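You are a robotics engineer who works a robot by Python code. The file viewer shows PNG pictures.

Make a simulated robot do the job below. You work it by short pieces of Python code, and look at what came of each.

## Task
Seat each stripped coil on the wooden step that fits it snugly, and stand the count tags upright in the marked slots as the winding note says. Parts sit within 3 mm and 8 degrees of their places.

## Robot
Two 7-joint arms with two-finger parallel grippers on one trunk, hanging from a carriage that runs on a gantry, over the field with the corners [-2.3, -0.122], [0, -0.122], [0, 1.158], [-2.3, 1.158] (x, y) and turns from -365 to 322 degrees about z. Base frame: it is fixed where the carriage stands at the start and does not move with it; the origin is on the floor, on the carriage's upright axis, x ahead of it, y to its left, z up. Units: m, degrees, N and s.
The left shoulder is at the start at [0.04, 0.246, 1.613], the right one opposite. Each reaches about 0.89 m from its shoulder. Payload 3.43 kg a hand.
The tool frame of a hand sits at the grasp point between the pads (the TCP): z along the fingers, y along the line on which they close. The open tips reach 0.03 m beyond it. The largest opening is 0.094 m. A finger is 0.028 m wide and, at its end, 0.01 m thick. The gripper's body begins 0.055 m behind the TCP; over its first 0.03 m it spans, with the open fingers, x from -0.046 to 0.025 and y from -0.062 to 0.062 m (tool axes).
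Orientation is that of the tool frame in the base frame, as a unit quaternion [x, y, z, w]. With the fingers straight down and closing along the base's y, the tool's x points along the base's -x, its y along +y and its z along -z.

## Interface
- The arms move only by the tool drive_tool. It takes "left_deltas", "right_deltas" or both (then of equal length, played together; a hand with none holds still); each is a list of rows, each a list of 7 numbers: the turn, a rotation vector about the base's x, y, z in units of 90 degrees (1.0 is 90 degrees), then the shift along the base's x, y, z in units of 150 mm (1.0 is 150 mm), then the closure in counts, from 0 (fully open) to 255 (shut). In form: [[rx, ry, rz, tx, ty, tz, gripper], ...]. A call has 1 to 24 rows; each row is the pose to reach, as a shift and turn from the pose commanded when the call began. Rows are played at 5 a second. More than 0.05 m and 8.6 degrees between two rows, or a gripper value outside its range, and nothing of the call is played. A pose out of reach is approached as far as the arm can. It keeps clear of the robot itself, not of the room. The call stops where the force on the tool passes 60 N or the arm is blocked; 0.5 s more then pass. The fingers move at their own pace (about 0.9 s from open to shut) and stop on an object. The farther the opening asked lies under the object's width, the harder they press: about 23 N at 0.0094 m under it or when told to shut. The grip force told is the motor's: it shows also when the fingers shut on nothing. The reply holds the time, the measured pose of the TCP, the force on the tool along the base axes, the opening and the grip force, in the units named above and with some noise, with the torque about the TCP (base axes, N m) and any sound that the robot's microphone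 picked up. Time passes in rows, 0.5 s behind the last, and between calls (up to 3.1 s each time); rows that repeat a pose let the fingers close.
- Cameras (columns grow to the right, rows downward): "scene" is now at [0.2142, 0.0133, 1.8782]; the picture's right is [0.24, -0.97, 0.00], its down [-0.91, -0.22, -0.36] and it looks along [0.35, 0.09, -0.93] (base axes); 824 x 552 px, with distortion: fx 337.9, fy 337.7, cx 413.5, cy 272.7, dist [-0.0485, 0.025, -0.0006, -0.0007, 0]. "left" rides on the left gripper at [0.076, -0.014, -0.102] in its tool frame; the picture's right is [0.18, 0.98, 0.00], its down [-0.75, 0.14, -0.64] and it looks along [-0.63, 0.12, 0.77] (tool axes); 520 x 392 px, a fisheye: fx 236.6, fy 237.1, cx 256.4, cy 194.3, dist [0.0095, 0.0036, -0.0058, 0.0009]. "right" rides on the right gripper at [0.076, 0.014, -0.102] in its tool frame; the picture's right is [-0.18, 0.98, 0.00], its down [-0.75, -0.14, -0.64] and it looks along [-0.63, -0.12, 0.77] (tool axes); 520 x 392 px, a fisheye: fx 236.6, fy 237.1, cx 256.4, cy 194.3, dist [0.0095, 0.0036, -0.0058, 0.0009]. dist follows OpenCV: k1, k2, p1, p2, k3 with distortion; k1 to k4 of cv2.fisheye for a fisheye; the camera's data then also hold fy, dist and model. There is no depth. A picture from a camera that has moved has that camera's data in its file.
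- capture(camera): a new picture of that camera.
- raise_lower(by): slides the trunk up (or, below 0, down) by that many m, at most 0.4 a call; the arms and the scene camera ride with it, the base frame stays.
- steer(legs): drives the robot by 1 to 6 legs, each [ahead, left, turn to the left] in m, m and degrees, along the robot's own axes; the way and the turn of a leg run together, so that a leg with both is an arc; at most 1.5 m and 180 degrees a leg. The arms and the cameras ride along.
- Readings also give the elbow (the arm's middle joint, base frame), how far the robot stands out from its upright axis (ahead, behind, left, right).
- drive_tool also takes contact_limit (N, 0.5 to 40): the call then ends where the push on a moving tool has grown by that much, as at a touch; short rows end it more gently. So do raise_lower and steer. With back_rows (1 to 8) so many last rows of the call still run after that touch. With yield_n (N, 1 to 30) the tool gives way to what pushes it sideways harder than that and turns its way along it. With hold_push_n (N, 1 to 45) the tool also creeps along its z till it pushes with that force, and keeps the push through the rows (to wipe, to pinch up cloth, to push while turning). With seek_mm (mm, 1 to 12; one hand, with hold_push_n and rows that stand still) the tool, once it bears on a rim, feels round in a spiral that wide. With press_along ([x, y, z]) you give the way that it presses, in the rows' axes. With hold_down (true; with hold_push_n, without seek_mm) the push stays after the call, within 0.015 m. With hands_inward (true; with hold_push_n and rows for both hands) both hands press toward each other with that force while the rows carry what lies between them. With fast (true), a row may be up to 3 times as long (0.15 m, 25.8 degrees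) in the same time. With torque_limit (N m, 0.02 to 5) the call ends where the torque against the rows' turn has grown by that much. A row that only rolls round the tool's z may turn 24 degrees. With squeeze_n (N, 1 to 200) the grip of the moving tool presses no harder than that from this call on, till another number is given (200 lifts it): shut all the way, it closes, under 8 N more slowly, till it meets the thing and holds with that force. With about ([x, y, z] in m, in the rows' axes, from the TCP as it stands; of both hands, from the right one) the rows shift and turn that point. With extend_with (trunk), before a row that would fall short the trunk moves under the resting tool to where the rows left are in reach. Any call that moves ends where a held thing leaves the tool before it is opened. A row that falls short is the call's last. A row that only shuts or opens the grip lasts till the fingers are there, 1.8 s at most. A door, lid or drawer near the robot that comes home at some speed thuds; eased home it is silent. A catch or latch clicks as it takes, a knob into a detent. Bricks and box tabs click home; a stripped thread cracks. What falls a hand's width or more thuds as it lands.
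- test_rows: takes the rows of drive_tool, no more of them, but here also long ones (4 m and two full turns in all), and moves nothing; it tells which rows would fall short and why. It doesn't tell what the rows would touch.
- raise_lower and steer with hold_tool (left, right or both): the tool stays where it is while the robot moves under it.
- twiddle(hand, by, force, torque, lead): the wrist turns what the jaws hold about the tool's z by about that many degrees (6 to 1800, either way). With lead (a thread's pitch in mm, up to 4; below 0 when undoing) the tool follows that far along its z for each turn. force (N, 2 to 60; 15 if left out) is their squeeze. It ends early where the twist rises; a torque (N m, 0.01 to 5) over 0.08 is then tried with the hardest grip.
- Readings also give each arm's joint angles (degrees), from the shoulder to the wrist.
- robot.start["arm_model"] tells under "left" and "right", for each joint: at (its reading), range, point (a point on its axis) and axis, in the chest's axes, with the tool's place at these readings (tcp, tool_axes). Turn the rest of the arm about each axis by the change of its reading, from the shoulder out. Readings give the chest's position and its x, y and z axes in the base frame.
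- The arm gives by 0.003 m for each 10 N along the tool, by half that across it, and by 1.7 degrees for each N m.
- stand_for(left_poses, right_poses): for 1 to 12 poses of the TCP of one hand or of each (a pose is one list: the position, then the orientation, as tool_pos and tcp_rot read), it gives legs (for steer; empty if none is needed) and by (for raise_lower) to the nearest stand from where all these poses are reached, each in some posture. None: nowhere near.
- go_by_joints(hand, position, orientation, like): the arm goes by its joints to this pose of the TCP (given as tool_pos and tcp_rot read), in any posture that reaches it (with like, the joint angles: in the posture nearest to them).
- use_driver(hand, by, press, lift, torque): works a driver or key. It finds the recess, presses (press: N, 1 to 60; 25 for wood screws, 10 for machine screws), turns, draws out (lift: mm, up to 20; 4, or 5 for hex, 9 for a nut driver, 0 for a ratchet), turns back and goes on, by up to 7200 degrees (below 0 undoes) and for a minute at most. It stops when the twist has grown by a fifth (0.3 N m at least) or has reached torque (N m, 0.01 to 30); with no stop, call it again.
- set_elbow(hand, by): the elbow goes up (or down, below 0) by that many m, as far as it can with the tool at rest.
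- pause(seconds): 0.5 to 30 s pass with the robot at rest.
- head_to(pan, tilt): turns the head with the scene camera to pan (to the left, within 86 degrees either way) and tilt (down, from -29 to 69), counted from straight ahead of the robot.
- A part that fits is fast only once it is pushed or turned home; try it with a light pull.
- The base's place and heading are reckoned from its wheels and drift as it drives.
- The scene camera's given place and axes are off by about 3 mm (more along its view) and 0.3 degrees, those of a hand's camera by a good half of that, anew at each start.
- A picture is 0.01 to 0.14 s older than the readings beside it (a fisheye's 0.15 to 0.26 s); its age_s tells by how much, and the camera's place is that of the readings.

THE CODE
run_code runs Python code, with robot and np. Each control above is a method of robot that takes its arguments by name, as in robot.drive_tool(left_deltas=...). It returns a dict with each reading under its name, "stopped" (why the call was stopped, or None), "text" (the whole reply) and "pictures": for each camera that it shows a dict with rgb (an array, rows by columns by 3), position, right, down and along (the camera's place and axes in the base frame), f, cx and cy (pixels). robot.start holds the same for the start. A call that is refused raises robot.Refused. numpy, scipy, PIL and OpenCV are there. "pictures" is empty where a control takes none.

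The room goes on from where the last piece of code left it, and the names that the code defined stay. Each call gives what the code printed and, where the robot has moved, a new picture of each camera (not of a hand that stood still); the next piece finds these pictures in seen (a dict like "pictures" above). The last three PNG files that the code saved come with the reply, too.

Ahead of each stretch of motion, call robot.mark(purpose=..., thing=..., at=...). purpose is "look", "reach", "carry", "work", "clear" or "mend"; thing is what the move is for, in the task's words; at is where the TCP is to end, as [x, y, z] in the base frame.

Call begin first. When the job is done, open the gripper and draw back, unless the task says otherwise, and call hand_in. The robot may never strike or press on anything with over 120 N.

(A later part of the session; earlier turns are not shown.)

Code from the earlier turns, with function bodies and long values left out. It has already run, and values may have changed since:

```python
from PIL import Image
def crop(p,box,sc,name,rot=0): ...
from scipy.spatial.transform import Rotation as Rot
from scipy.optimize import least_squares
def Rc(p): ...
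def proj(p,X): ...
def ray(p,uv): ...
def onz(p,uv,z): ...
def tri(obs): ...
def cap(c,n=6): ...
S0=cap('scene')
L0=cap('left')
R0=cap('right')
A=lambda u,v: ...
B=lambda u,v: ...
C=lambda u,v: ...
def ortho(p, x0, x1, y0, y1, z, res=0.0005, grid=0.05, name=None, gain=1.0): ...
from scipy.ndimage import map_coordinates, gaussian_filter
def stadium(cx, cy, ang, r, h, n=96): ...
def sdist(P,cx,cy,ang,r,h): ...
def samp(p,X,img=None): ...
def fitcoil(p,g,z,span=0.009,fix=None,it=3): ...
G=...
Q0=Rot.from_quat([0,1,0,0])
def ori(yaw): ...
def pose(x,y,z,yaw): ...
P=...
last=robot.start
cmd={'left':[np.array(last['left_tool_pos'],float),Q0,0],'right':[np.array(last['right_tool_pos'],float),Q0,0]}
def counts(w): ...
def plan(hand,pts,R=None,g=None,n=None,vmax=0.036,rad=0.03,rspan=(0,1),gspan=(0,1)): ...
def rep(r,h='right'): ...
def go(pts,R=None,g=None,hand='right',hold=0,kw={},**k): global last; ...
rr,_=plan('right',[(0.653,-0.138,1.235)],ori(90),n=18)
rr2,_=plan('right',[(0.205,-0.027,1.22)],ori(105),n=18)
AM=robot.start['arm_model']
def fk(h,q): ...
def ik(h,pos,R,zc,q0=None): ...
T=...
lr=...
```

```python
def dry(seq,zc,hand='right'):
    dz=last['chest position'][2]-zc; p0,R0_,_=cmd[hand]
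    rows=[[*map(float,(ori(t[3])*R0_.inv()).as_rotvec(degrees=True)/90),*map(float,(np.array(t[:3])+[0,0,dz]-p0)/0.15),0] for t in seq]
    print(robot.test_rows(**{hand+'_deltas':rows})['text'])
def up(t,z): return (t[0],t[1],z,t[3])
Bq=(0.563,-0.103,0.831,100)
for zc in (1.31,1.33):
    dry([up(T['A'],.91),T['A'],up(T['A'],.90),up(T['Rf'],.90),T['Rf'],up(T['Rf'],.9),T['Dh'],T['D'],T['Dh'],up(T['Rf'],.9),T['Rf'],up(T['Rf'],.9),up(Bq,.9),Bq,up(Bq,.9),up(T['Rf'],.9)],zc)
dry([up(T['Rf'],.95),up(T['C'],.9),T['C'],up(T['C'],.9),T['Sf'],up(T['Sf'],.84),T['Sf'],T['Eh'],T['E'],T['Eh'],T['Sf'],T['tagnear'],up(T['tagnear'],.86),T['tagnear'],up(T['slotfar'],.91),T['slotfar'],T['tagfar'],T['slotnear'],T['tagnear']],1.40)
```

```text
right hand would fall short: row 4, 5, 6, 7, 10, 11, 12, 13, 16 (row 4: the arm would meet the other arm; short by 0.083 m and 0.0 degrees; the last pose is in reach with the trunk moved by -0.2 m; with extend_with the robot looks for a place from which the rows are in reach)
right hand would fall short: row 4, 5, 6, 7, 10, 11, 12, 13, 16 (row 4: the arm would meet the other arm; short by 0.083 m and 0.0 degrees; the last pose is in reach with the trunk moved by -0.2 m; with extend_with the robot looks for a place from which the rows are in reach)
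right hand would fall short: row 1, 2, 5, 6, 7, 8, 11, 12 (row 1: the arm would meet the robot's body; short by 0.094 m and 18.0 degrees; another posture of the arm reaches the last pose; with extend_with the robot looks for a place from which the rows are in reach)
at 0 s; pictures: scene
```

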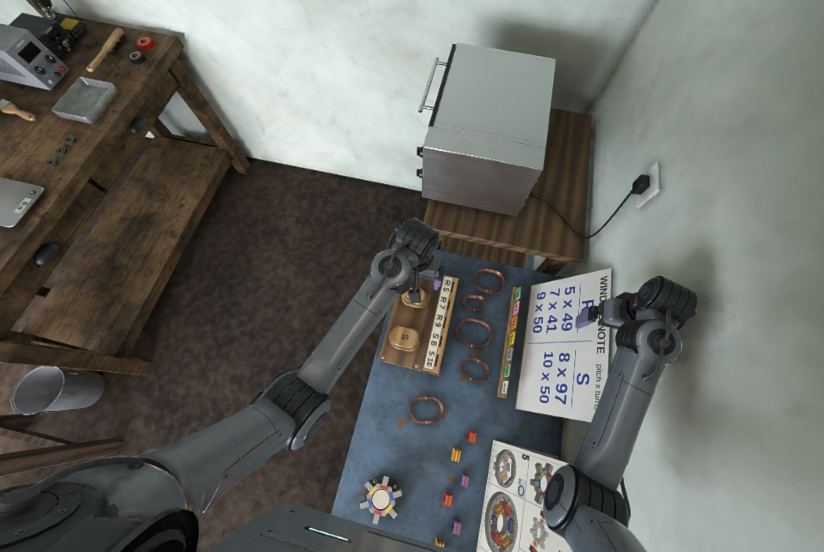

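```python
def dry(seq,zc,hand='right',park=None):
    dz=last['chest position'][2]-zc; p0,R0_,_=cmd[hand]
    rows=[[*map(float,(ori(t[3])*R0_.inv()).as_rotvec(degrees=True)/90),*map(float,(np.array(t[:3])+[0,0,dz]-p0)/0.15),0] for t in seq]
    kw={hand+'_deltas':rows}
    if park is not None: kw['left_deltas']=[[0,0,0,*map(float,(np.array(park)-cmd['left'][0])/0.15),0]]*len(rows)
    print(robot.test_rows(**kw)['text'])
PK=(0.46,0.37,1.115)
for zc in (1.31,1.33):
    dry([up(T['A'],.91),T['A'],up(T['A'],.90),up(T['Rf'],.90),T['Rf'],up(T['Rf'],.9),T['Dh'],T['D'],T['Dh'],up(T['Rf'],.9),T['Rf'],up(T['Rf'],.9),up(Bq,.9),Bq,up(Bq,.9),up(T['Rf'],.9)],zc,park=PK)
dry([up(T['C'],.93),up(T['Rf'],.95),up(T['C'],.9),T['C'],up(T['C'],.9),T['Sf'],up(T['Sf'],.84),T['Sf'],T['Eh'],T['E'],T['Eh'],T['Sf'],T['tagnear'],up(T['tagnear'],.86),T['tagnear'],up(T['slotfar'],.91),T['slotfar'],T['tagfar'],T['slotnear'],T['tagnear']],1.40,park=PK)
```

```text
right hand would fall short: row 4, 7, 8, 9, 10, 13, 14, 16 (row 4: the arm would meet the robot's body; short by 0.067 m and 0.0 degrees; the last pose is in reach with the trunk moved by -0.2 m; with extend_with the robot looks for a place from which the rows are in reach)
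right hand would fall short: row 4, 7, 8, 9, 10 (row 4: the arm would meet the robot's body; short by 0.041 m and 0.0 degrees; the last pose is in reach with the trunk moved by -0.2 m; with extend_with the robot looks for a place from which the rows are in reach)
right hand would fall short: row 2, 3, 6, 7, 8, 12 (row 2: the arm would meet the robot's body; short by 0.079 m and 0.0 degrees; another posture of the arm reaches the last pose; with extend_with the robot looks for a place from which the rows are in reach)
at 0 s; pictures: scene
```

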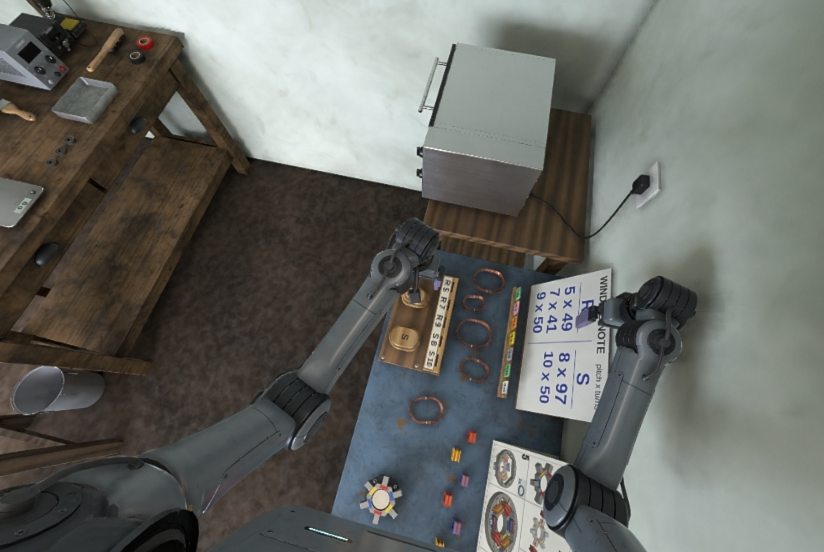

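```python
def fl(seq): return [(t[0],t[1],t[2],t[3]-180 if t[3]>45 else t[3]) for t in seq]
for zc in (1.31,1.33,1.345):
    dry(fl([up(T['A'],.91),T['A'],up(T['A'],.90),up(T['Rf'],.90),T['Rf'],up(T['Rf'],.9),T['Dh'],T['D'],T['Dh'],up(T['Rf'],.9),T['Rf'],up(T['Rf'],.9),up(Bq,.9),Bq,up(Bq,.9),up(T['Rf'],.9)]),zc,park=PK)
for zc in (1.33,1.37,1.40):
    dry(fl([up(T['C'],.90),up(T['Rf'],.91),up(T['C'],.9),T['C'],up(T['C'],.9),T['Sf'],up(T['Sf'],.84),T['Sf'],T['Eh'],T['E'],T['Eh'],T['Sf'],T['tagnear'],up(T['tagnear'],.86),T['tagnear'],up(T['slotfar'],.91),T['slotfar'],T['tagfar'],T['slotnear'],T['tagnear']]),zc,park=PK)
for zc in (1.33,1.37,1.41):
  for f_ in (fl,lambda x:x):
    dry(f_([up(T['C'],.9),T['C'],up(T['C'],.9),T['Sf'],up(T['Sf'],.84),T['Sf'],T['Eh'],T['E'],T['Eh'],T['Sf']]),zc,hand='left')
```

```text
right hand would fall short: row 4, 6, 7, 8, 9, 10, 12, 13, 16 (row 4: the arm would meet the robot's body; short by 0.084 m and 0.0 degrees; the last pose is in reach with the trunk moved by -0.2 m; with extend_with the robot looks for a place from which the rows are in reach)
right hand would fall short: row 4, 6, 7, 8, 9, 10, 12, 16 (row 4: the arm would meet the robot's body; short by 0.063 m and 0.0 degrees; the last pose is in reach with the trunk moved by -0.2 m; with extend_with the robot looks for a place from which the rows are in reach)
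right hand would fall short: row 4, 7, 8, 9, 10 (row 4: the arm would meet the robot's body; short by 0.074 m and 0.0 degrees; the last pose is in reach with the trunk moved by -0.25 m; with extend_with the robot looks for a place from which the rows are in reach)
right hand would fall short: row 2, 3, 6, 7, 13, 14, 15, 16, 20 (row 2: the arm would meet the robot's body; short by 0.054 m and 0.0 degrees; another posture of the arm reaches the last pose; with extend_with the robot looks for a place from which the rows are in reach)
right hand would fall short: row 2, 3, 6, 7, 8, 12 (row 2: the arm would meet the robot's body; short by 0.084 m and 0.0 degrees; another posture of the arm reaches the last pose; with extend_with the robot looks for a place from which the rows are in reach)
right hand would fall short: row 2, 6, 7, 8, 12 (row 2: the arm would meet the robot's body; short by 0.077 m and 0.0 degrees; another posture of the arm reaches the last pose; with extend_with the robot looks for a place from which the rows are in reach)
left hand would fall short: row 1, 2, 3, 4, 7, 8, 9, 10 (row 1: the arm would meet the robot's body; short by 0.11 m and 46.0 degrees; another posture of the arm reaches the last pose; with extend_with the robot looks for a place from which the rows are in reach)
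left hand would fall short: row 1, 2, 3, 4 (row 1: the arm would meet the robot's body; short by 0.117 m and 49.0 degrees; another posture of the arm reaches the last pose; with extend_with the robot looks for a place from which the rows are in reach)
left hand would fall short: row 4, 5, 6, 7, 8, 9, 10 (row 4: the arm would meet the robot's body; short by 0.191 m and 0.0 degrees; another posture of the arm reaches the last pose; with extend_with the robot looks for a place from which the rows are in reach)
left hand would fall short: row 1, 2, 3, 4 (row 1: the arm would meet the robot's body; short by 0.121 m and 53.0 degrees; another posture of the arm reaches the last pose; with extend_with the robot looks for a place from which the rows are in reach)
left hand would fall short: row 2 (row 2: the arm would meet the robot's body; short by 0.033 m and 0.0 degrees; another posture of the arm reaches the last pose; with extend_with the robot looks for a place from which the rows are in reach)
left hand would fall short: row 1, 2, 3, 4 (row 1: the arm would meet the robot's body; short by 0.072 m and 32.0 degrees; another posture of the arm reaches the last pose; with extend_with the robot looks for a place from which the rows are in reach)
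at 0 s; pictures: scene
```

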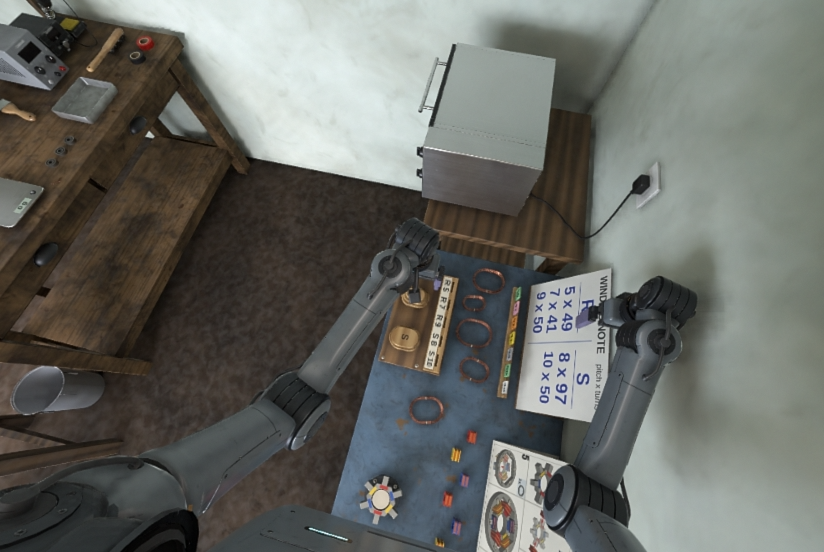

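```python
def dry2(seq,zc,dy):
    print(zc,dy,end=' '); dry([(t[0],t[1]-dy,t[2],t[3]) for t in seq],zc)
seqR=[up(T['A'],.91),T['A'],up(T['A'],.90),up(T['Rf'],.90),T['Rf'],up(T['Rf'],.9),T['Dh'],T['D'],T['Dh'],up(T['Rf'],.9),T['Rf'],up(T['Rf'],.9),up(Bq,.9),Bq,up(Bq,.9),up(T['Rf'],.9)]
seqS=[up(T['C'],.90),up(T['Rf'],.91),up(T['C'],.9),T['C'],up(T['C'],.9),T['Sf'],up(T['Sf'],.84),T['Sf'],T['Eh'],T['E'],T['Eh'],T['Sf'],T['tagnear'],up(T['tagnear'],.86),T['tagnear'],up(T['slotfar'],.91),T['slotfar'],T['tagfar'],T['slotnear'],T['tagnear']]
for dy in (0.2,0.25):
    for zc in (1.33,1.345): dry2(seqR,zc,dy)
    dry2(seqR[3:],1.41,dy)
    for zc in (1.34,1.38,1.41): dry2(seqS,zc,dy)
```

```text
1.33 0.2 every row is in reach
1.345 0.2 every row is in reach
1.41 0.2 every row is in reach
1.34 0.2 right hand would fall short: row 16, 17, 18, 19, 20 (row 16: the arm would meet the robot's body; short by 0.333 m and 0.0 degrees; another posture of the arm reaches the last pose; with extend_with the robot looks for a place from which the rows are in reach)
1.38 0.2 right hand would fall short: row 19, 20 (row 19: the arm would meet the robot's body; short by 0.1 m and 0.0 degrees; another posture of the arm reaches the last pose; with extend_with the robot looks for a place from which the rows are in reach)
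1.41 0.2 right hand would fall short: row 18 (row 18: the arm is stretched; short by 0.021 m and 0.0 degrees; another posture of the arm reaches the last pose; with extend_with the robot looks for a place from which the rows are in reach)
1.33 0.25 every row is in reach
1.345 0.25 right hand would fall short: row 2 (row 2: the arm is stretched; short by 0.007 m and 0.0 degrees; another posture of the arm reaches the last pose; with extend_with the robot looks for a place from which the rows are in reach)
1.41 0.25 every row is in reach
1.34 0.25 right hand would fall short: row 16, 17, 18, 19, 20 (row 16: the arm would meet the robot's body; short by 0.259 m and 0.0 degrees; another posture of the arm reaches the last pose; with extend_with the robot looks for a place from which the rows are in reach)
1.38 0.25 right hand would fall short: row 18, 20 (row 18: the arm is stretched; short by 0.018 m and 0.0 degrees; another posture of the arm reaches the last pose; with extend_with the robot looks for a place from which the rows are in reach)
1.41 0.25 right hand would fall short: row 18 (row 18: the arm is stretched; short by 0.051 m and 0.0 degrees; another posture of the arm reaches the last pose; with extend_with the robot looks for a place from which the rows are in reach)
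at 0 s; pictures: scene
```

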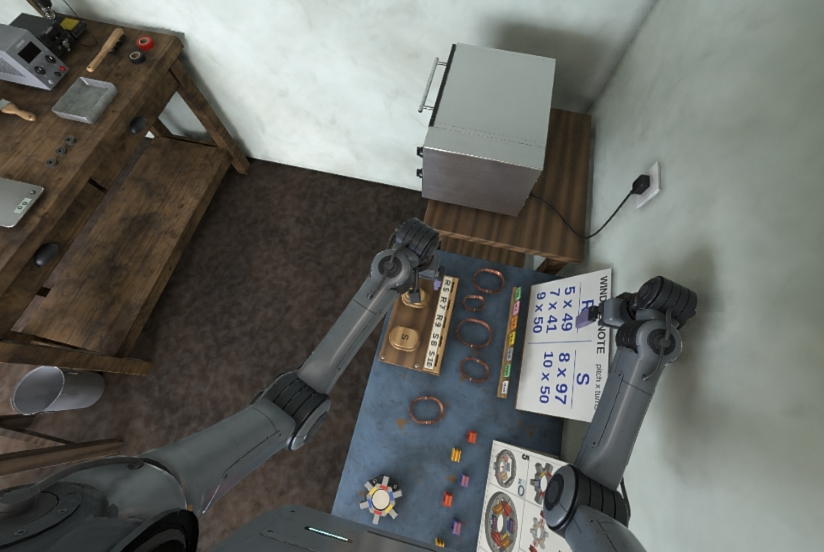

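```python
robot.mark(purpose='reach',thing='stripped coil for step R9',at=[0.653,-0.138,0.831])
last=robot.steer(legs=[[0,0.21,0]]); print(last['text'])
S1=cap('scene',10);R1=cap('right');L1=cap('left')
ortho(S1,0.1,0.75,-0.33,0.2,0.805,name='a.png',gain=1.3)
crop(R1,(60,0,480,230),3,'b.png',180)
```

```text
time: 1.9
left_tool_pos: [0.4976, 0.2911, 1.1137]
left_tcp_rot: [-0.003, 1.0, 0.0, 0.0]
left_wrist_force: [0.4, -0.1, 1.4]
left_moment: [-0.02, -0.01, 0.02]
left_width: 0.0941
left_finger_force: 0.1
left_joint angles: [15.5, -5.7, -19.0, 79.6, -2.0, -96.1, 21.8]
left_elbow: [0.1594, 0.4113, 1.2976]
right_tool_pos: [0.4751, -0.1536, 1.1419]
right_tcp_rot: [-0.002, 1.0, 0.0, 0.0]
right_wrist_force: [-0.3, -0.4, 0.0]
right_moment: [0.03, 0.0, 0.0]
right_width: 0.0941
right_finger_force: 0.0
right_joint angles: [9.9, 2.9, 15.1, 92.3, 0.8, -102.6, -16.1]
right_elbow: [0.1279, -0.0595, 1.2849]
trunk travel left (down, up): [-0.766, 0.015]
robot x, y, heading: [0.0003, 0.213, 0.3]
stands out: [0.549, 0.094, 0.309, 0.429]
chest position: [-0.0006, 0.2112, 1.6122]
chest axes: [[1.0, 0.0057, 0.0], [-0.0057, 1.0, 0.0001], [0.0, -0.0001, 1.0]]
head pan, tilt: [13.8, 68.8]
at 2 s; pictures: scene, right, left, a.png, b.png
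```

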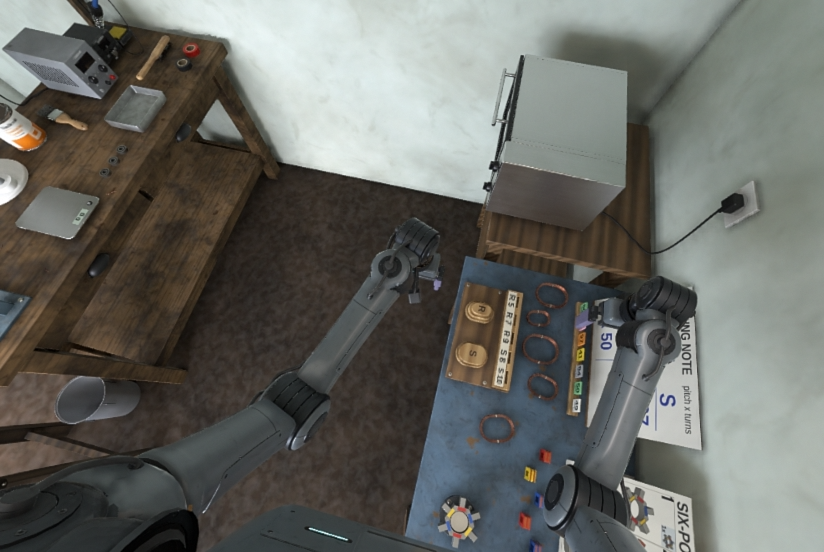

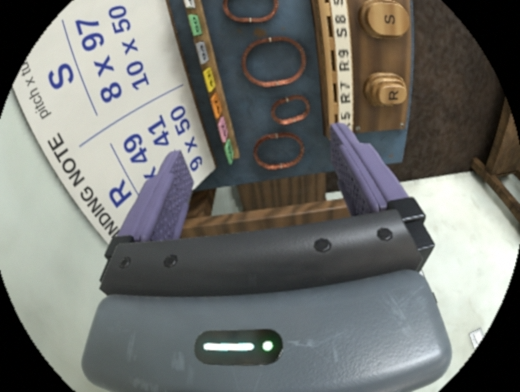

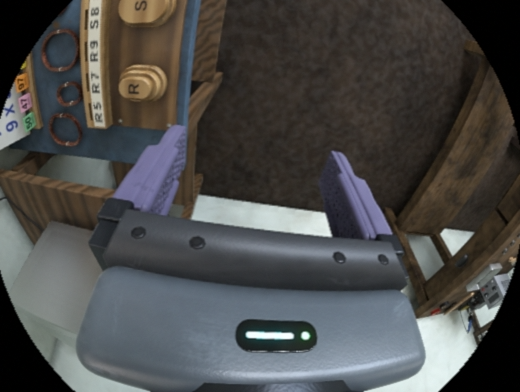

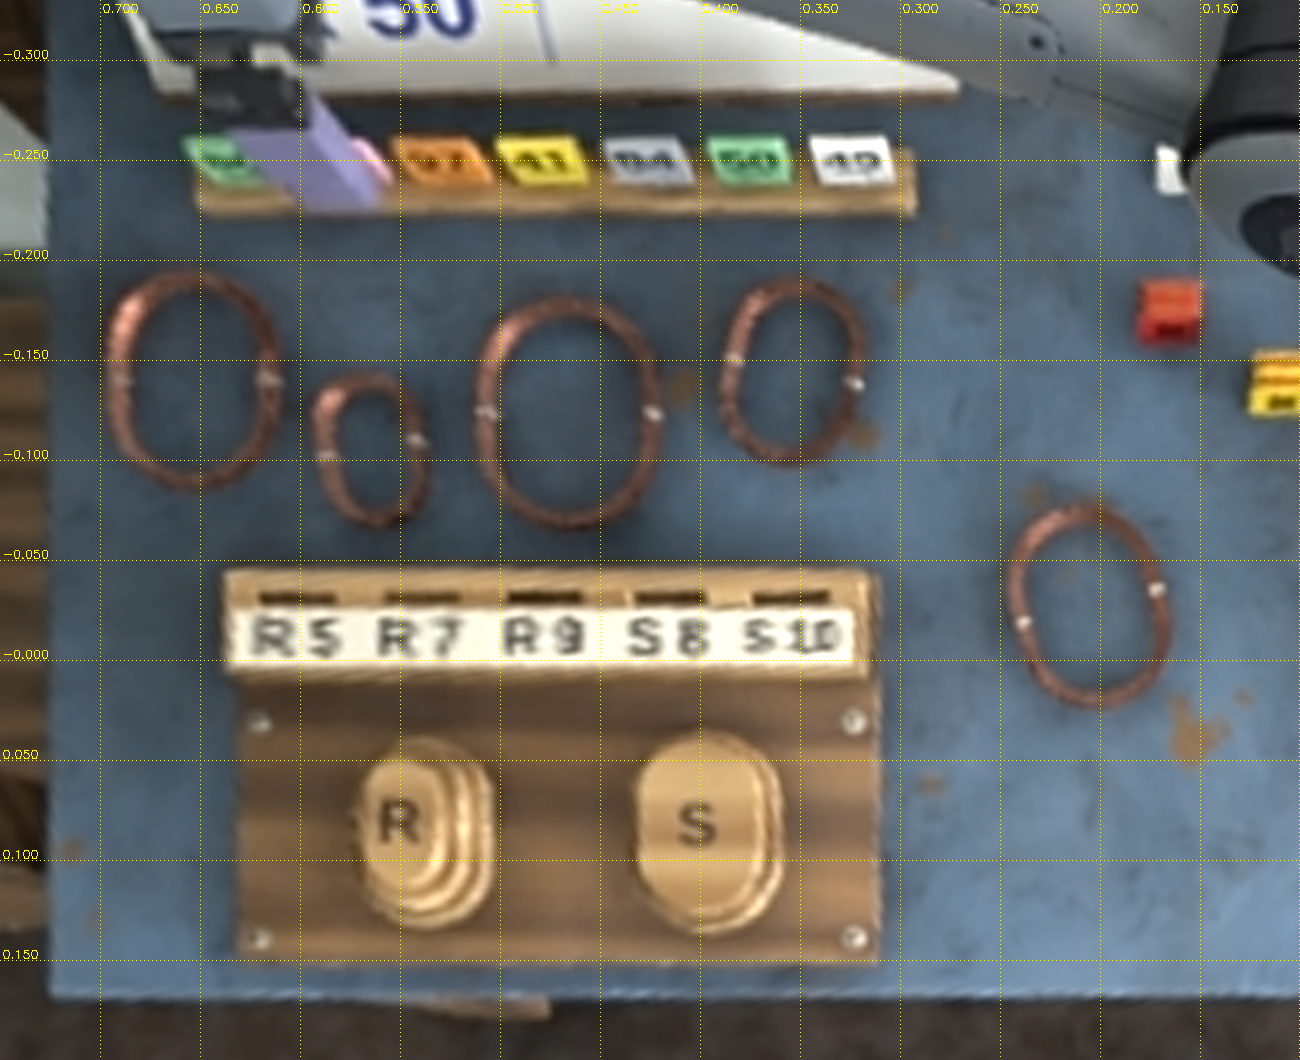

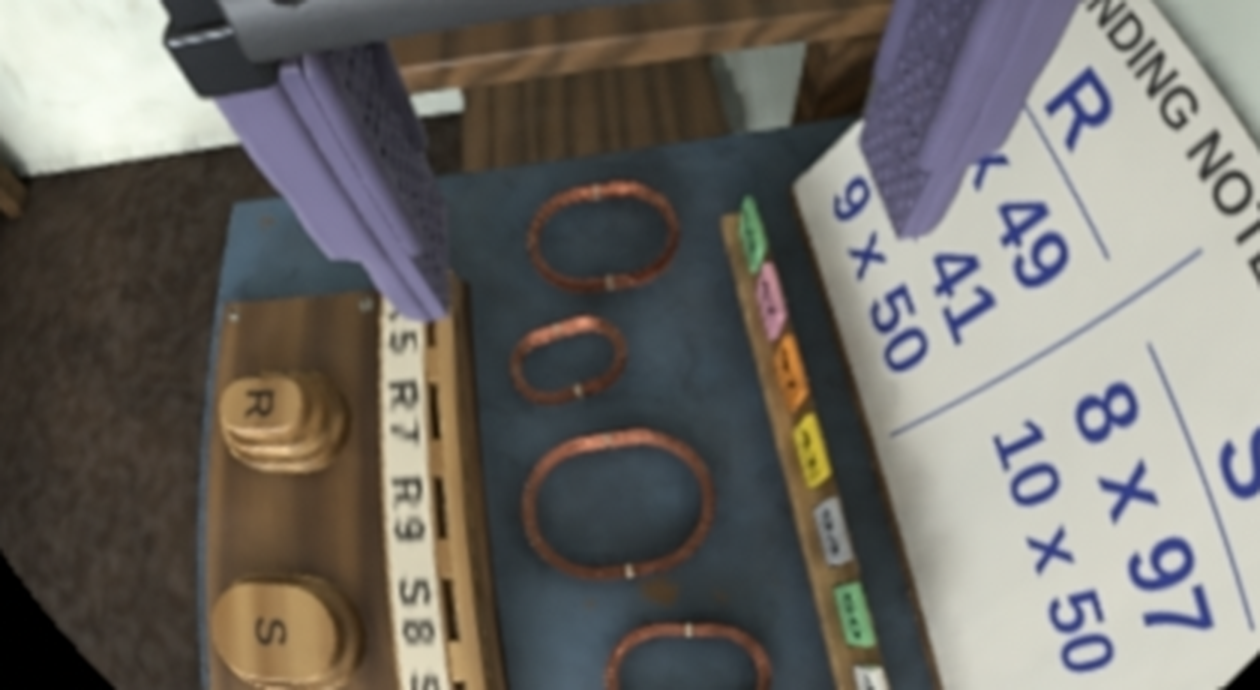

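```python
cmd['right']=[np.array(last['right_tool_pos'],float),ori(0.28),0]
LOG=[(robot.start,R0),(last,R1)]
go([(0.653,-0.139,1.185)],ori(90))
R2=cap('right'); LOG.append((last,R2)); S2=cap('scene')
z0=last['right_tool_pos'][2]
last=robot.raise_lower(by=-0.28); print(last['text'])
cmd['right'][0][2]-=0.28
R3=cap('right'); LOG.append((last,R3)); S3=cap('scene')
for r,p in LOG:
    Rt=Rot.from_quat(r['right_tcp_rot']); print(Rt.inv().apply(p['position']-r['right_tool_pos']),(Rt.inv()*Rot.from_matrix(Rc(p))).as_rotvec(degrees=True))
crop(R3,(60,0,480,260),3,'b.png',180)
```

```text
right pos [0.654, -0.1385, 1.1864] rpy [-0.08  0.24 90.32] F [-0.9, -0.2, 0.3] M [0.02, -0.02, -0.02] w 0.0941 gf 0.1 stop None
   | right joints allow a turn about the tool's z of: [330.0, -130.0]
time: 9.6
left_tool_pos: [0.4986, 0.2911, 0.8347]
left_tcp_rot: [-0.003, 1.0, 0.0, 0.0]
left_wrist_force: [0.0, 0.2, -0.7]
left_moment: [0.01, 0.0, -0.01]
left_width: 0.0941
left_finger_force: 0.1
left_joint angles: [15.6, -5.8, -18.8, 79.6, -2.5, -96.1, 22.2]
left_elbow: [0.1568, 0.4134, 1.0177]
right_tool_pos: [0.6535, -0.1384, 0.906]
right_tcp_rot: [0.708, -0.706, 0.001, 0.0]
right_wrist_force: [1.0, -0.4, 0.3]
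right_moment: [0.0, 0.0, 0.01]
right_width: 0.0941
right_finger_force: 0.1
right_joint angles: [46.5, 10.0, 9.4, 42.8, -31.7, -90.1, -71.8]
right_elbow: [0.3056, -0.0987, 1.1277]
trunk travel left (down, up): [-0.486, 0.295]
robot x, y, heading: [0.0003, 0.2135, 0.3]
stands out: [0.714, 0.094, 0.309, 0.457]
chest position: [-0.0005, 0.211, 1.3332]
chest axes: [[1.0, 0.0056, 0.0], [-0.0056, 1.0, 0.0], [0.0, 0.0, 1.0]]
head pan, tilt: [13.8, 68.8]
[ 0.0765  0.0166 -0.1041] [-28.9798 -34.9474  96.04  ]
[ 0.0752  0.014  -0.105 ] [-29.0534 -34.8425  95.9255]
[ 0.0769  0.0144 -0.103 ] [-29.157  -34.9849  96.1958]
[ 0.0765  0.0119 -0.1029] [-29.0178 -34.9637  96.064 ]
at 10 s; pictures: scene, right, left, b.png
```

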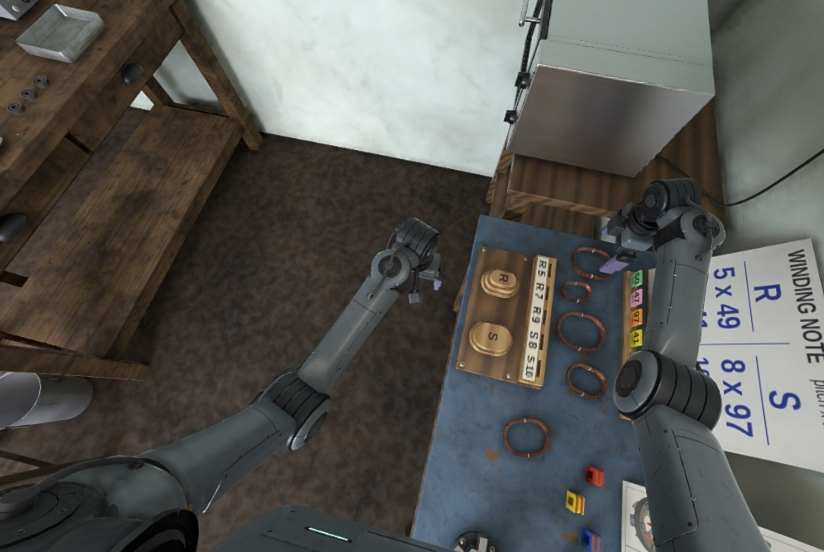

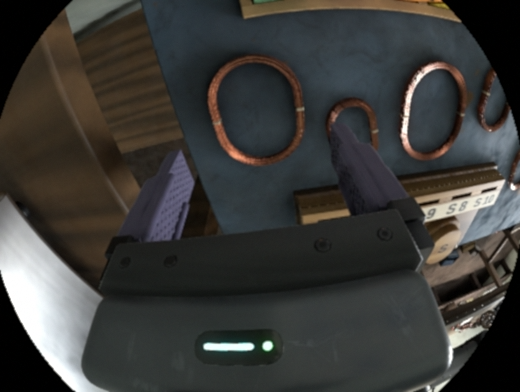

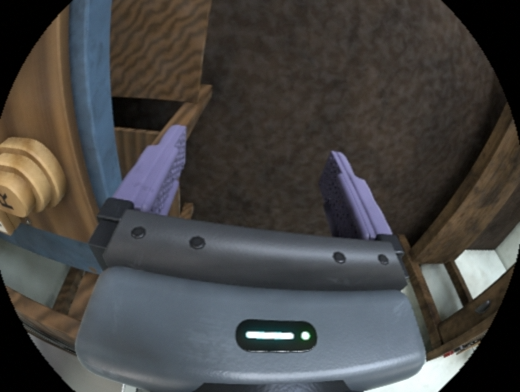

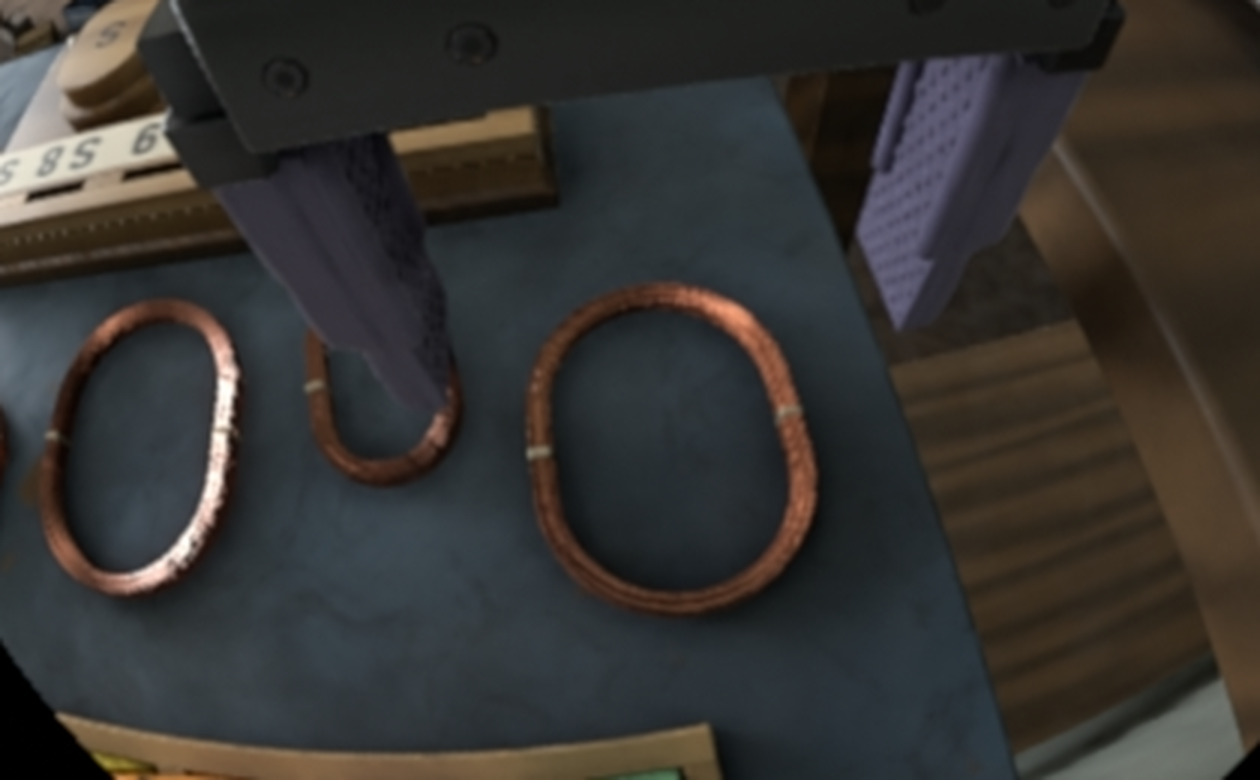

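```python
for p in (R0,R1,R2,R3): print(p['position'],Rot.from_matrix(Rc(p)).as_euler('xyz',degrees=True))
for p in (S0,S1,S2,S3): print(p['position'],Rot.from_matrix(Rc(p)).as_euler('xyz',degrees=True))
L3=cap('left')
for n,g in G.items():
    for cn,p in (('S1',S1),('S3',S3),('L1',L1),('R1',R1),('R2',R2),('R3',R3)):
        try: print(n,cn,*fitcoil(p,g,0.804))
        except Exception as e: pass
crop(R2,(160,0,480,230),4,'a.png',0)
im=np.clip(R3['rgb']*1.6,0,255).astype(np.uint8)
crop(im,(100,100,440,260),4,'b.png',0)
crop(R1,(100,100,440,260),4,'c.png',0)
```

```text
[ 0.3969 -0.3523  1.2466] [140.023    0.0172  79.3812]
[ 0.3998 -0.1399  1.2469] [140.0399  -0.0428  79.7575]
[ 0.6399 -0.215   1.2897] [140.141   -0.0109 169.5697]
[ 0.6417 -0.2148  1.009 ] [140.0586   0.086  169.5201]
[0.2142 0.0133 1.8782] [-158.7541   -0.0001  -76.2199]
[0.2137 0.2255 1.8782] [-158.7532    0.0058  -75.8943]
[0.2138 0.226  1.8783] [-158.746    -0.001   -75.8965]
[0.2138 0.2259 1.5985] [-158.7512   -0.0003  -75.8963]
R9 S1 [ 0.6536 -0.1402  0.2244  0.037   0.0131] 48 0.0099 0.00014
R9 S3 [ 0.6529 -0.1391  0.4311  0.0373  0.0125] 33 0.0088 9e-05
R9 L1 [ 0.652  -0.1322  1.3905  0.0368  0.0123] 41 0.0094 0.00021
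R9 R1 [ 0.6545 -0.1377  0.4402  0.038   0.0125] 40 0.009 8e-05
R9 R2 [ 0.6554 -0.14    1.8605  0.038   0.0125] 65 0.0096 0.00015
R9 R3 [ 0.6554 -0.1396  0.5833  0.0381  0.013 ] 96 0.0088 0.00015
R5 S1 [ 0.5265  0.0912 10.8973  0.022   0.2121] 12 0.0104 0.0002
R5 S3 [ 0.5635 -0.1042 11.5416  0.0222  0.0124] 83 0.0092 0.00022
R5 L1 [ 0.5909 -0.2312 11.5552  0.0218  0.1477] 18 0.0092 0.0004
R5 R1 [ 0.5643 -0.1024 10.6237  0.0221  0.0128] 71 0.009 0.00016
R5 R2 [ 0.5646 -0.1062 12.2273  0.0224  0.0121] 81 0.0092 0.00015
R5 R3 [ 0.4176  0.6629 10.8539  0.0223  0.7942] 8 0.0087 0.00015
S10 S1 [ 0.4661 -0.1232  0.524   0.0406  0.0131] 63 0.01 0.00021
S10 S3 [ 0.4656 -0.1223  0.9685  0.0408  0.013 ] 77 0.0094 0.00023
S10 L1 [ 0.4665 -0.1152  1.5138  0.0404  0.0122] 41 0.0092 0.00027
S10 R1 [ 0.4659 -0.1205  0.479   0.041   0.0134] 78 0.009 0.0002
S10 R2 [ 0.4654 -0.1262  1.2326  0.0416  0.0127] 21 0.01 0.00014
S10 R3 [ 0.4666 -0.1226  6.0042  0.0407  0.014 ] 28 0.01 0.00031
R7 S1 [ 0.3541 -0.1446 -9.9533  0.0301  0.0121] 73 0.0094 0.00017
R7 S3 [  0.3534  -0.1436 -10.4175   0.03     0.0123] 86 0.0092 0.00025
R7 R1 [  0.3534  -0.142  -11.0108   0.0299   0.0126] 54 0.0091 9e-05
R7 R2 [  0.3571  -0.1455 -10.4844   0.0264   0.0101] 10 0.0092 7e-05
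R7 R3 [  0.3465  -0.169  -13.0474   0.0308   0.0369] 12 0.0085 0.00028
S8 S1 [ 0.2055 -0.0265 14.8472  0.0339  0.0123] 82 0.0092 0.00022
S8 S3 [ 0.205  -0.0256 14.862   0.034   0.0125] 89 0.0084 0.0002
at 10 s; pictures: a.png, b.png, c.png
```

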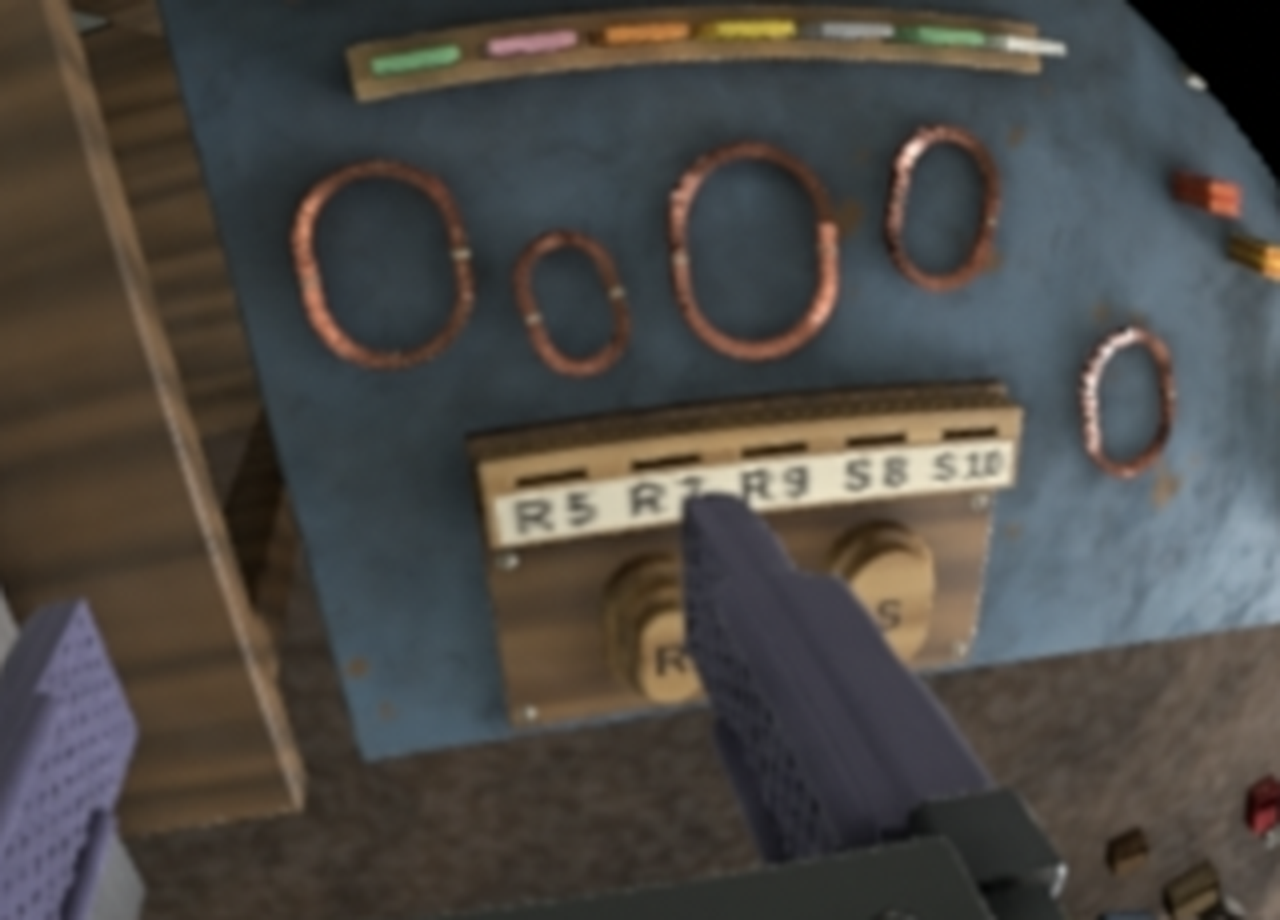

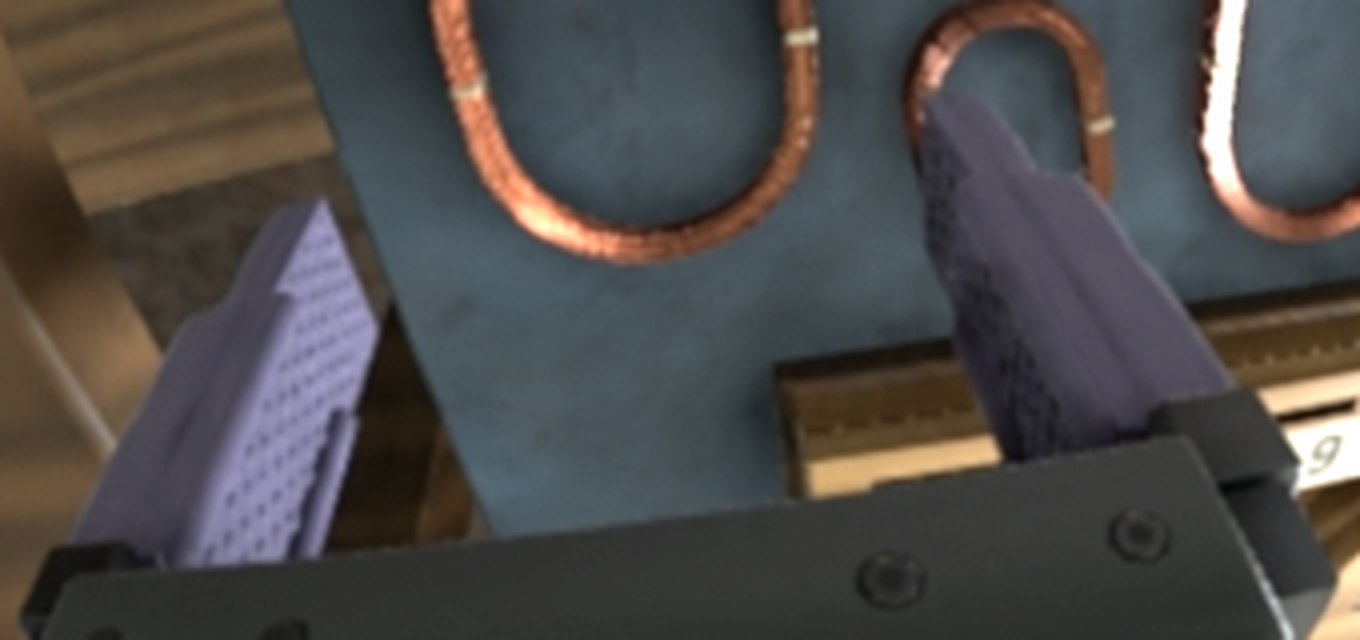

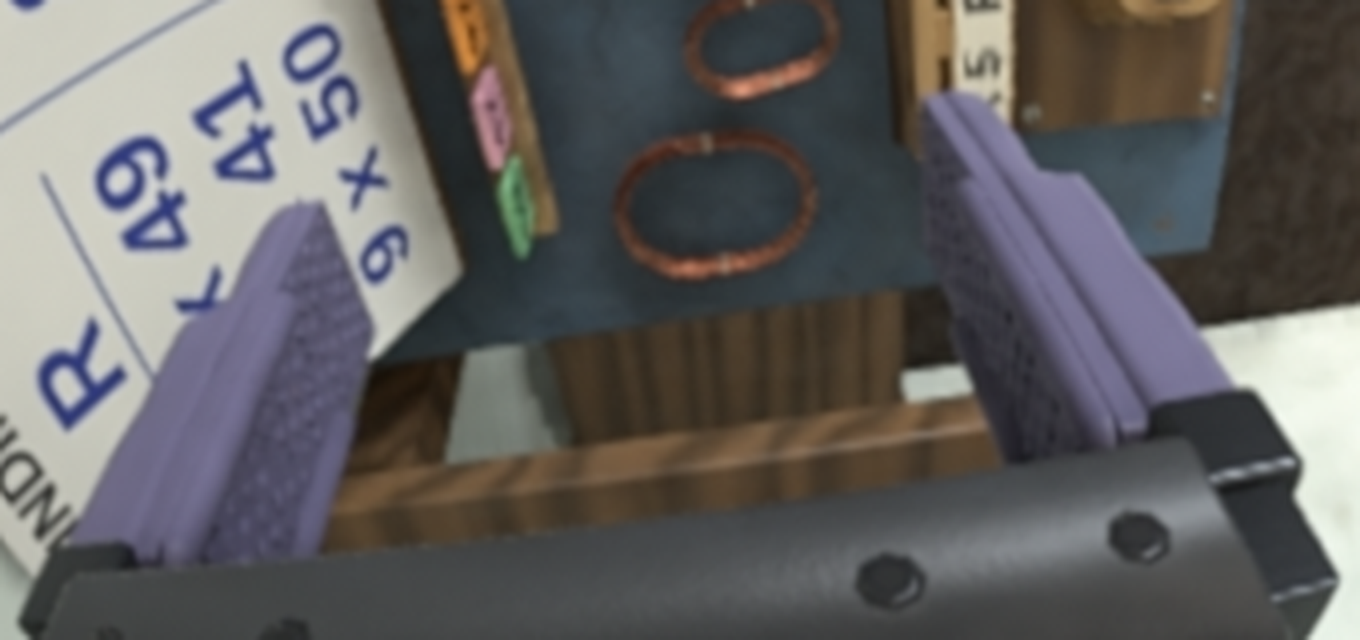

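```python
RCT=Rot.from_rotvec(np.mean([(Rot.from_quat(r['right_tcp_rot']).inv()*Rot.from_matrix(Rc(p))).as_rotvec() for r,p in LOG],0))
def mk(p,pos,M):
    q=dict(p); q['position']=np.array(pos,float); q['right'],q['down'],q['along']=M[:,0],M[:,1],M[:,2]; return q
tips=(np.array([(325,199),(379,327),(922,97),(924,232)])+.5)/4-.5+100
def f(v):
    X=np.array([[v[3],-.047,.03],[-v[3],-.047,.03],[v[3],.047,.03],[-v[3],.047,.03]])
    return (proj(mk(R3,v[:3],RCT.as_matrix()),X)-tips).ravel()
s_=least_squares(f,[.076,.014,-.103,.012]); print(s_.x,s_.fun)
CT=s_.x[:3].copy()
def at(p,pos=None,R=None):
    # the picture as seen from the commanded tool pose
    pos=cmd['right'][0] if pos is None else pos; R=cmd['right'][1] if R is None else R
    return mk(p,pos+R.apply(CT),(R*RCT).as_matrix())
print(cmd['right'][0])
for z in (0.803,0.805,0.807): print(z,fitcoil(at(R3),G['R9'],z))
im=np.clip(R3['rgb']*1.8,0,255).astype(np.uint8)
a=Image.fromarray(im).crop((160,135,210,195)).resize((600,720),Image.BICUBIC); b=Image.fromarray(R2['rgb']).crop((315,110,365,170)).resize((600,720),Image.BICUBIC)
Image.fromarray(np.hstack([a,b])).save('a.png')
ortho(at(R3),0.59,0.72,-0.205,-0.075,0.805,res=0.00013,grid=0.01,name='b.png',gain=1.6)
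crop(L3,(0,100,130,260),6,'c.png');
```

```text
[ 0.0734  0.0133 -0.0993  0.0126] [ 0.2706 -0.2236 -0.5641 -1.2852  0.0055  0.1021  0.188   1.3502]
[ 0.653 -0.139  0.905]
0.803 (array([ 0.653 , -0.1382,  0.4175,  0.0374,  0.0128]), 96, 0.0086, 0.00015)
0.805 (array([ 0.6528, -0.139 ,  0.4765,  0.037 ,  0.0127]), 96, 0.0085, 0.00015)
0.807 (array([ 0.6527, -0.1397,  0.4652,  0.0367,  0.0126]), 96, 0.0084, 0.00016)
at 10 s; pictures: a.png, b.png, c.png
```

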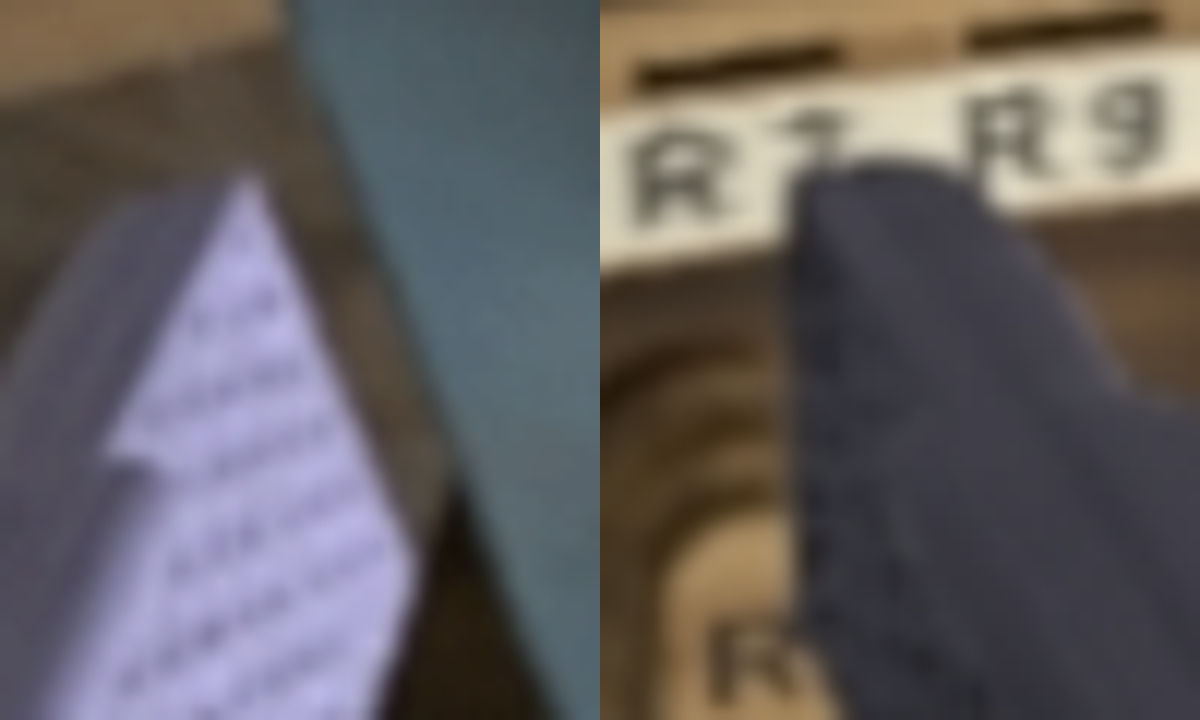

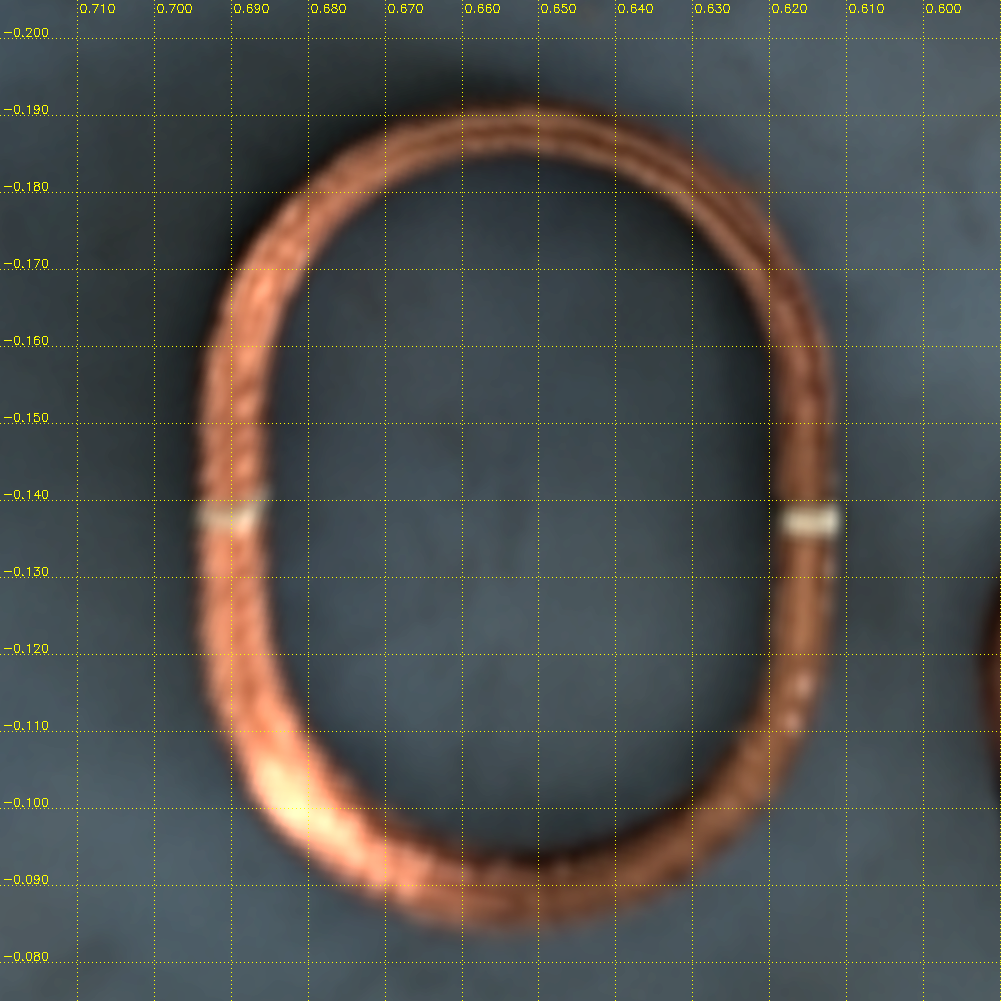

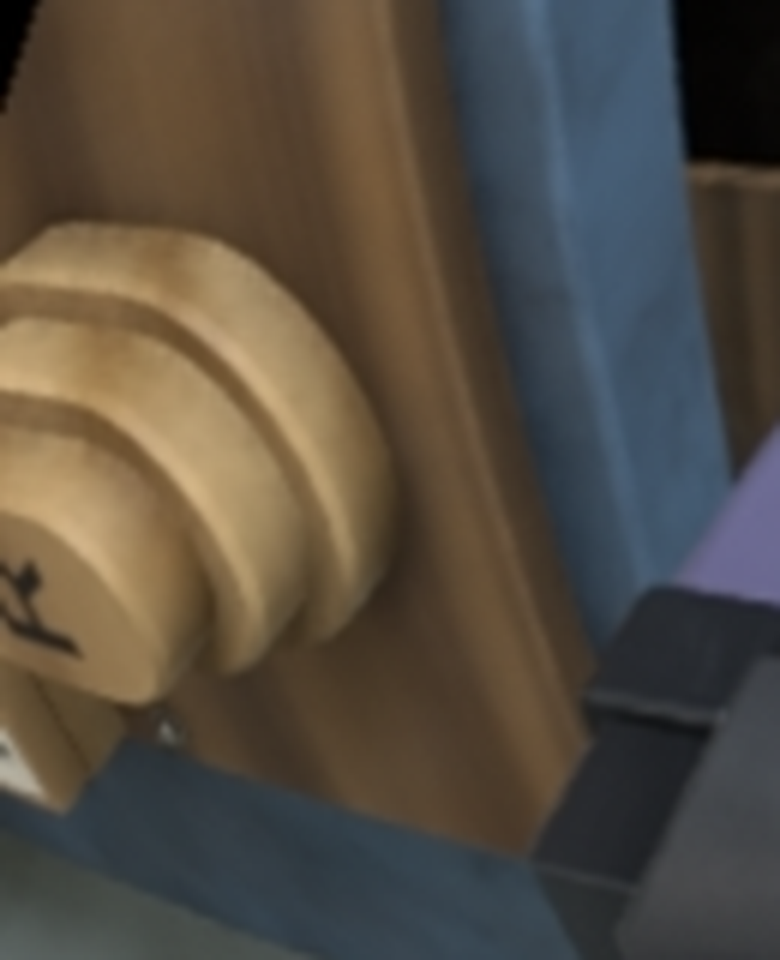

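```python
def down(z,step=0.001,lim=4,back=None,**kw):
    global last
    p0,R,g=cmd['right']; n=int(min(23,max(1,np.ceil(abs(p0[2]-z)/step))))
    rows=[[0,0,0,0,0,float((z-p0[2])*k/n/0.15),g] for k in range(1,n+1)]
    last=robot.drive_tool(right_deltas=rows,contact_limit=lim,**kw)
    cmd['right'][0]=np.array([p0[0],p0[1],last['right_tool_pos'][2] if last['stopped'] else z])
    rep(last); return last
def snap(n=6):
    p=cap('right',n); LOG.append((last,p,cmd['right'][0].copy(),cmd['right'][1]))
    Rt=Rot.from_matrix(Rc(p))*RCT.inv()
    print('   cmd',cmd['right'][0],'cam->tcp',p['position']-Rt.apply([.0763,.0142,-.1035]),(Rt*Q0.inv()).as_euler('xyz',degrees=True).round(2))
    return at(p)
go([(0.653,-0.1387,0.840)],ori(90.4))
R4=snap()
for z in (0.802,0.804,0.806): print(z,fitcoil(R4,G['R9'],z))
down(0.826)
R5=snap()
```

```text
right pos [0.652, -0.1382, 0.8413] rpy [ 0.16 -0.   90.08] F [-0.1, 0.1, 0.0] M [-0.01, 0.0, 0.03] w 0.0941 gf 0.0 stop None
   | right joints allow a turn about the tool's z of: [300.0, -100.0]
   cmd [ 0.653  -0.1387  0.84  ] cam->tcp [ 0.6544 -0.1387  0.8415] [ 0.06  0.04 90.21]
0.802 (array([ 0.6528, -0.1422,  0.4991,  0.0353,  0.0121]), 96, 0.0083, 0.00013)
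0.804 (array([ 0.6526, -0.1432,  0.4454,  0.0348,  0.0119]), 96, 0.0082, 0.00013)
0.806 (array([ 0.6524, -0.1443,  0.543 ,  0.0342,  0.0117]), 96, 0.008, 0.00013)
right pos [0.6556, -0.1383, 0.8292] rpy [-0.08 -0.08 90.16] F [-0.5, 1.2, 0.5] M [0.03, 0.01, -0.01] w 0.0941 gf 0.1 stop stopped in row 15 (right hand): the force on the tool changed by as much as was asked; the commanded pose now lies on the row's line, as far along as the tool got
   | right joints allow a turn about the tool's z of: [300.0, -90.0]
   | stopped in row 15 (right hand): the force on the tool changed by as much as was asked; the commanded pose now lies on the row's line, as far along as the tool got
   cmd [ 0.653  -0.1387  0.8292] cam->tcp [ 0.6555 -0.1391  0.8288] [-0.05  0.14 90.18]
at 14 s; pictures: scene, right
```

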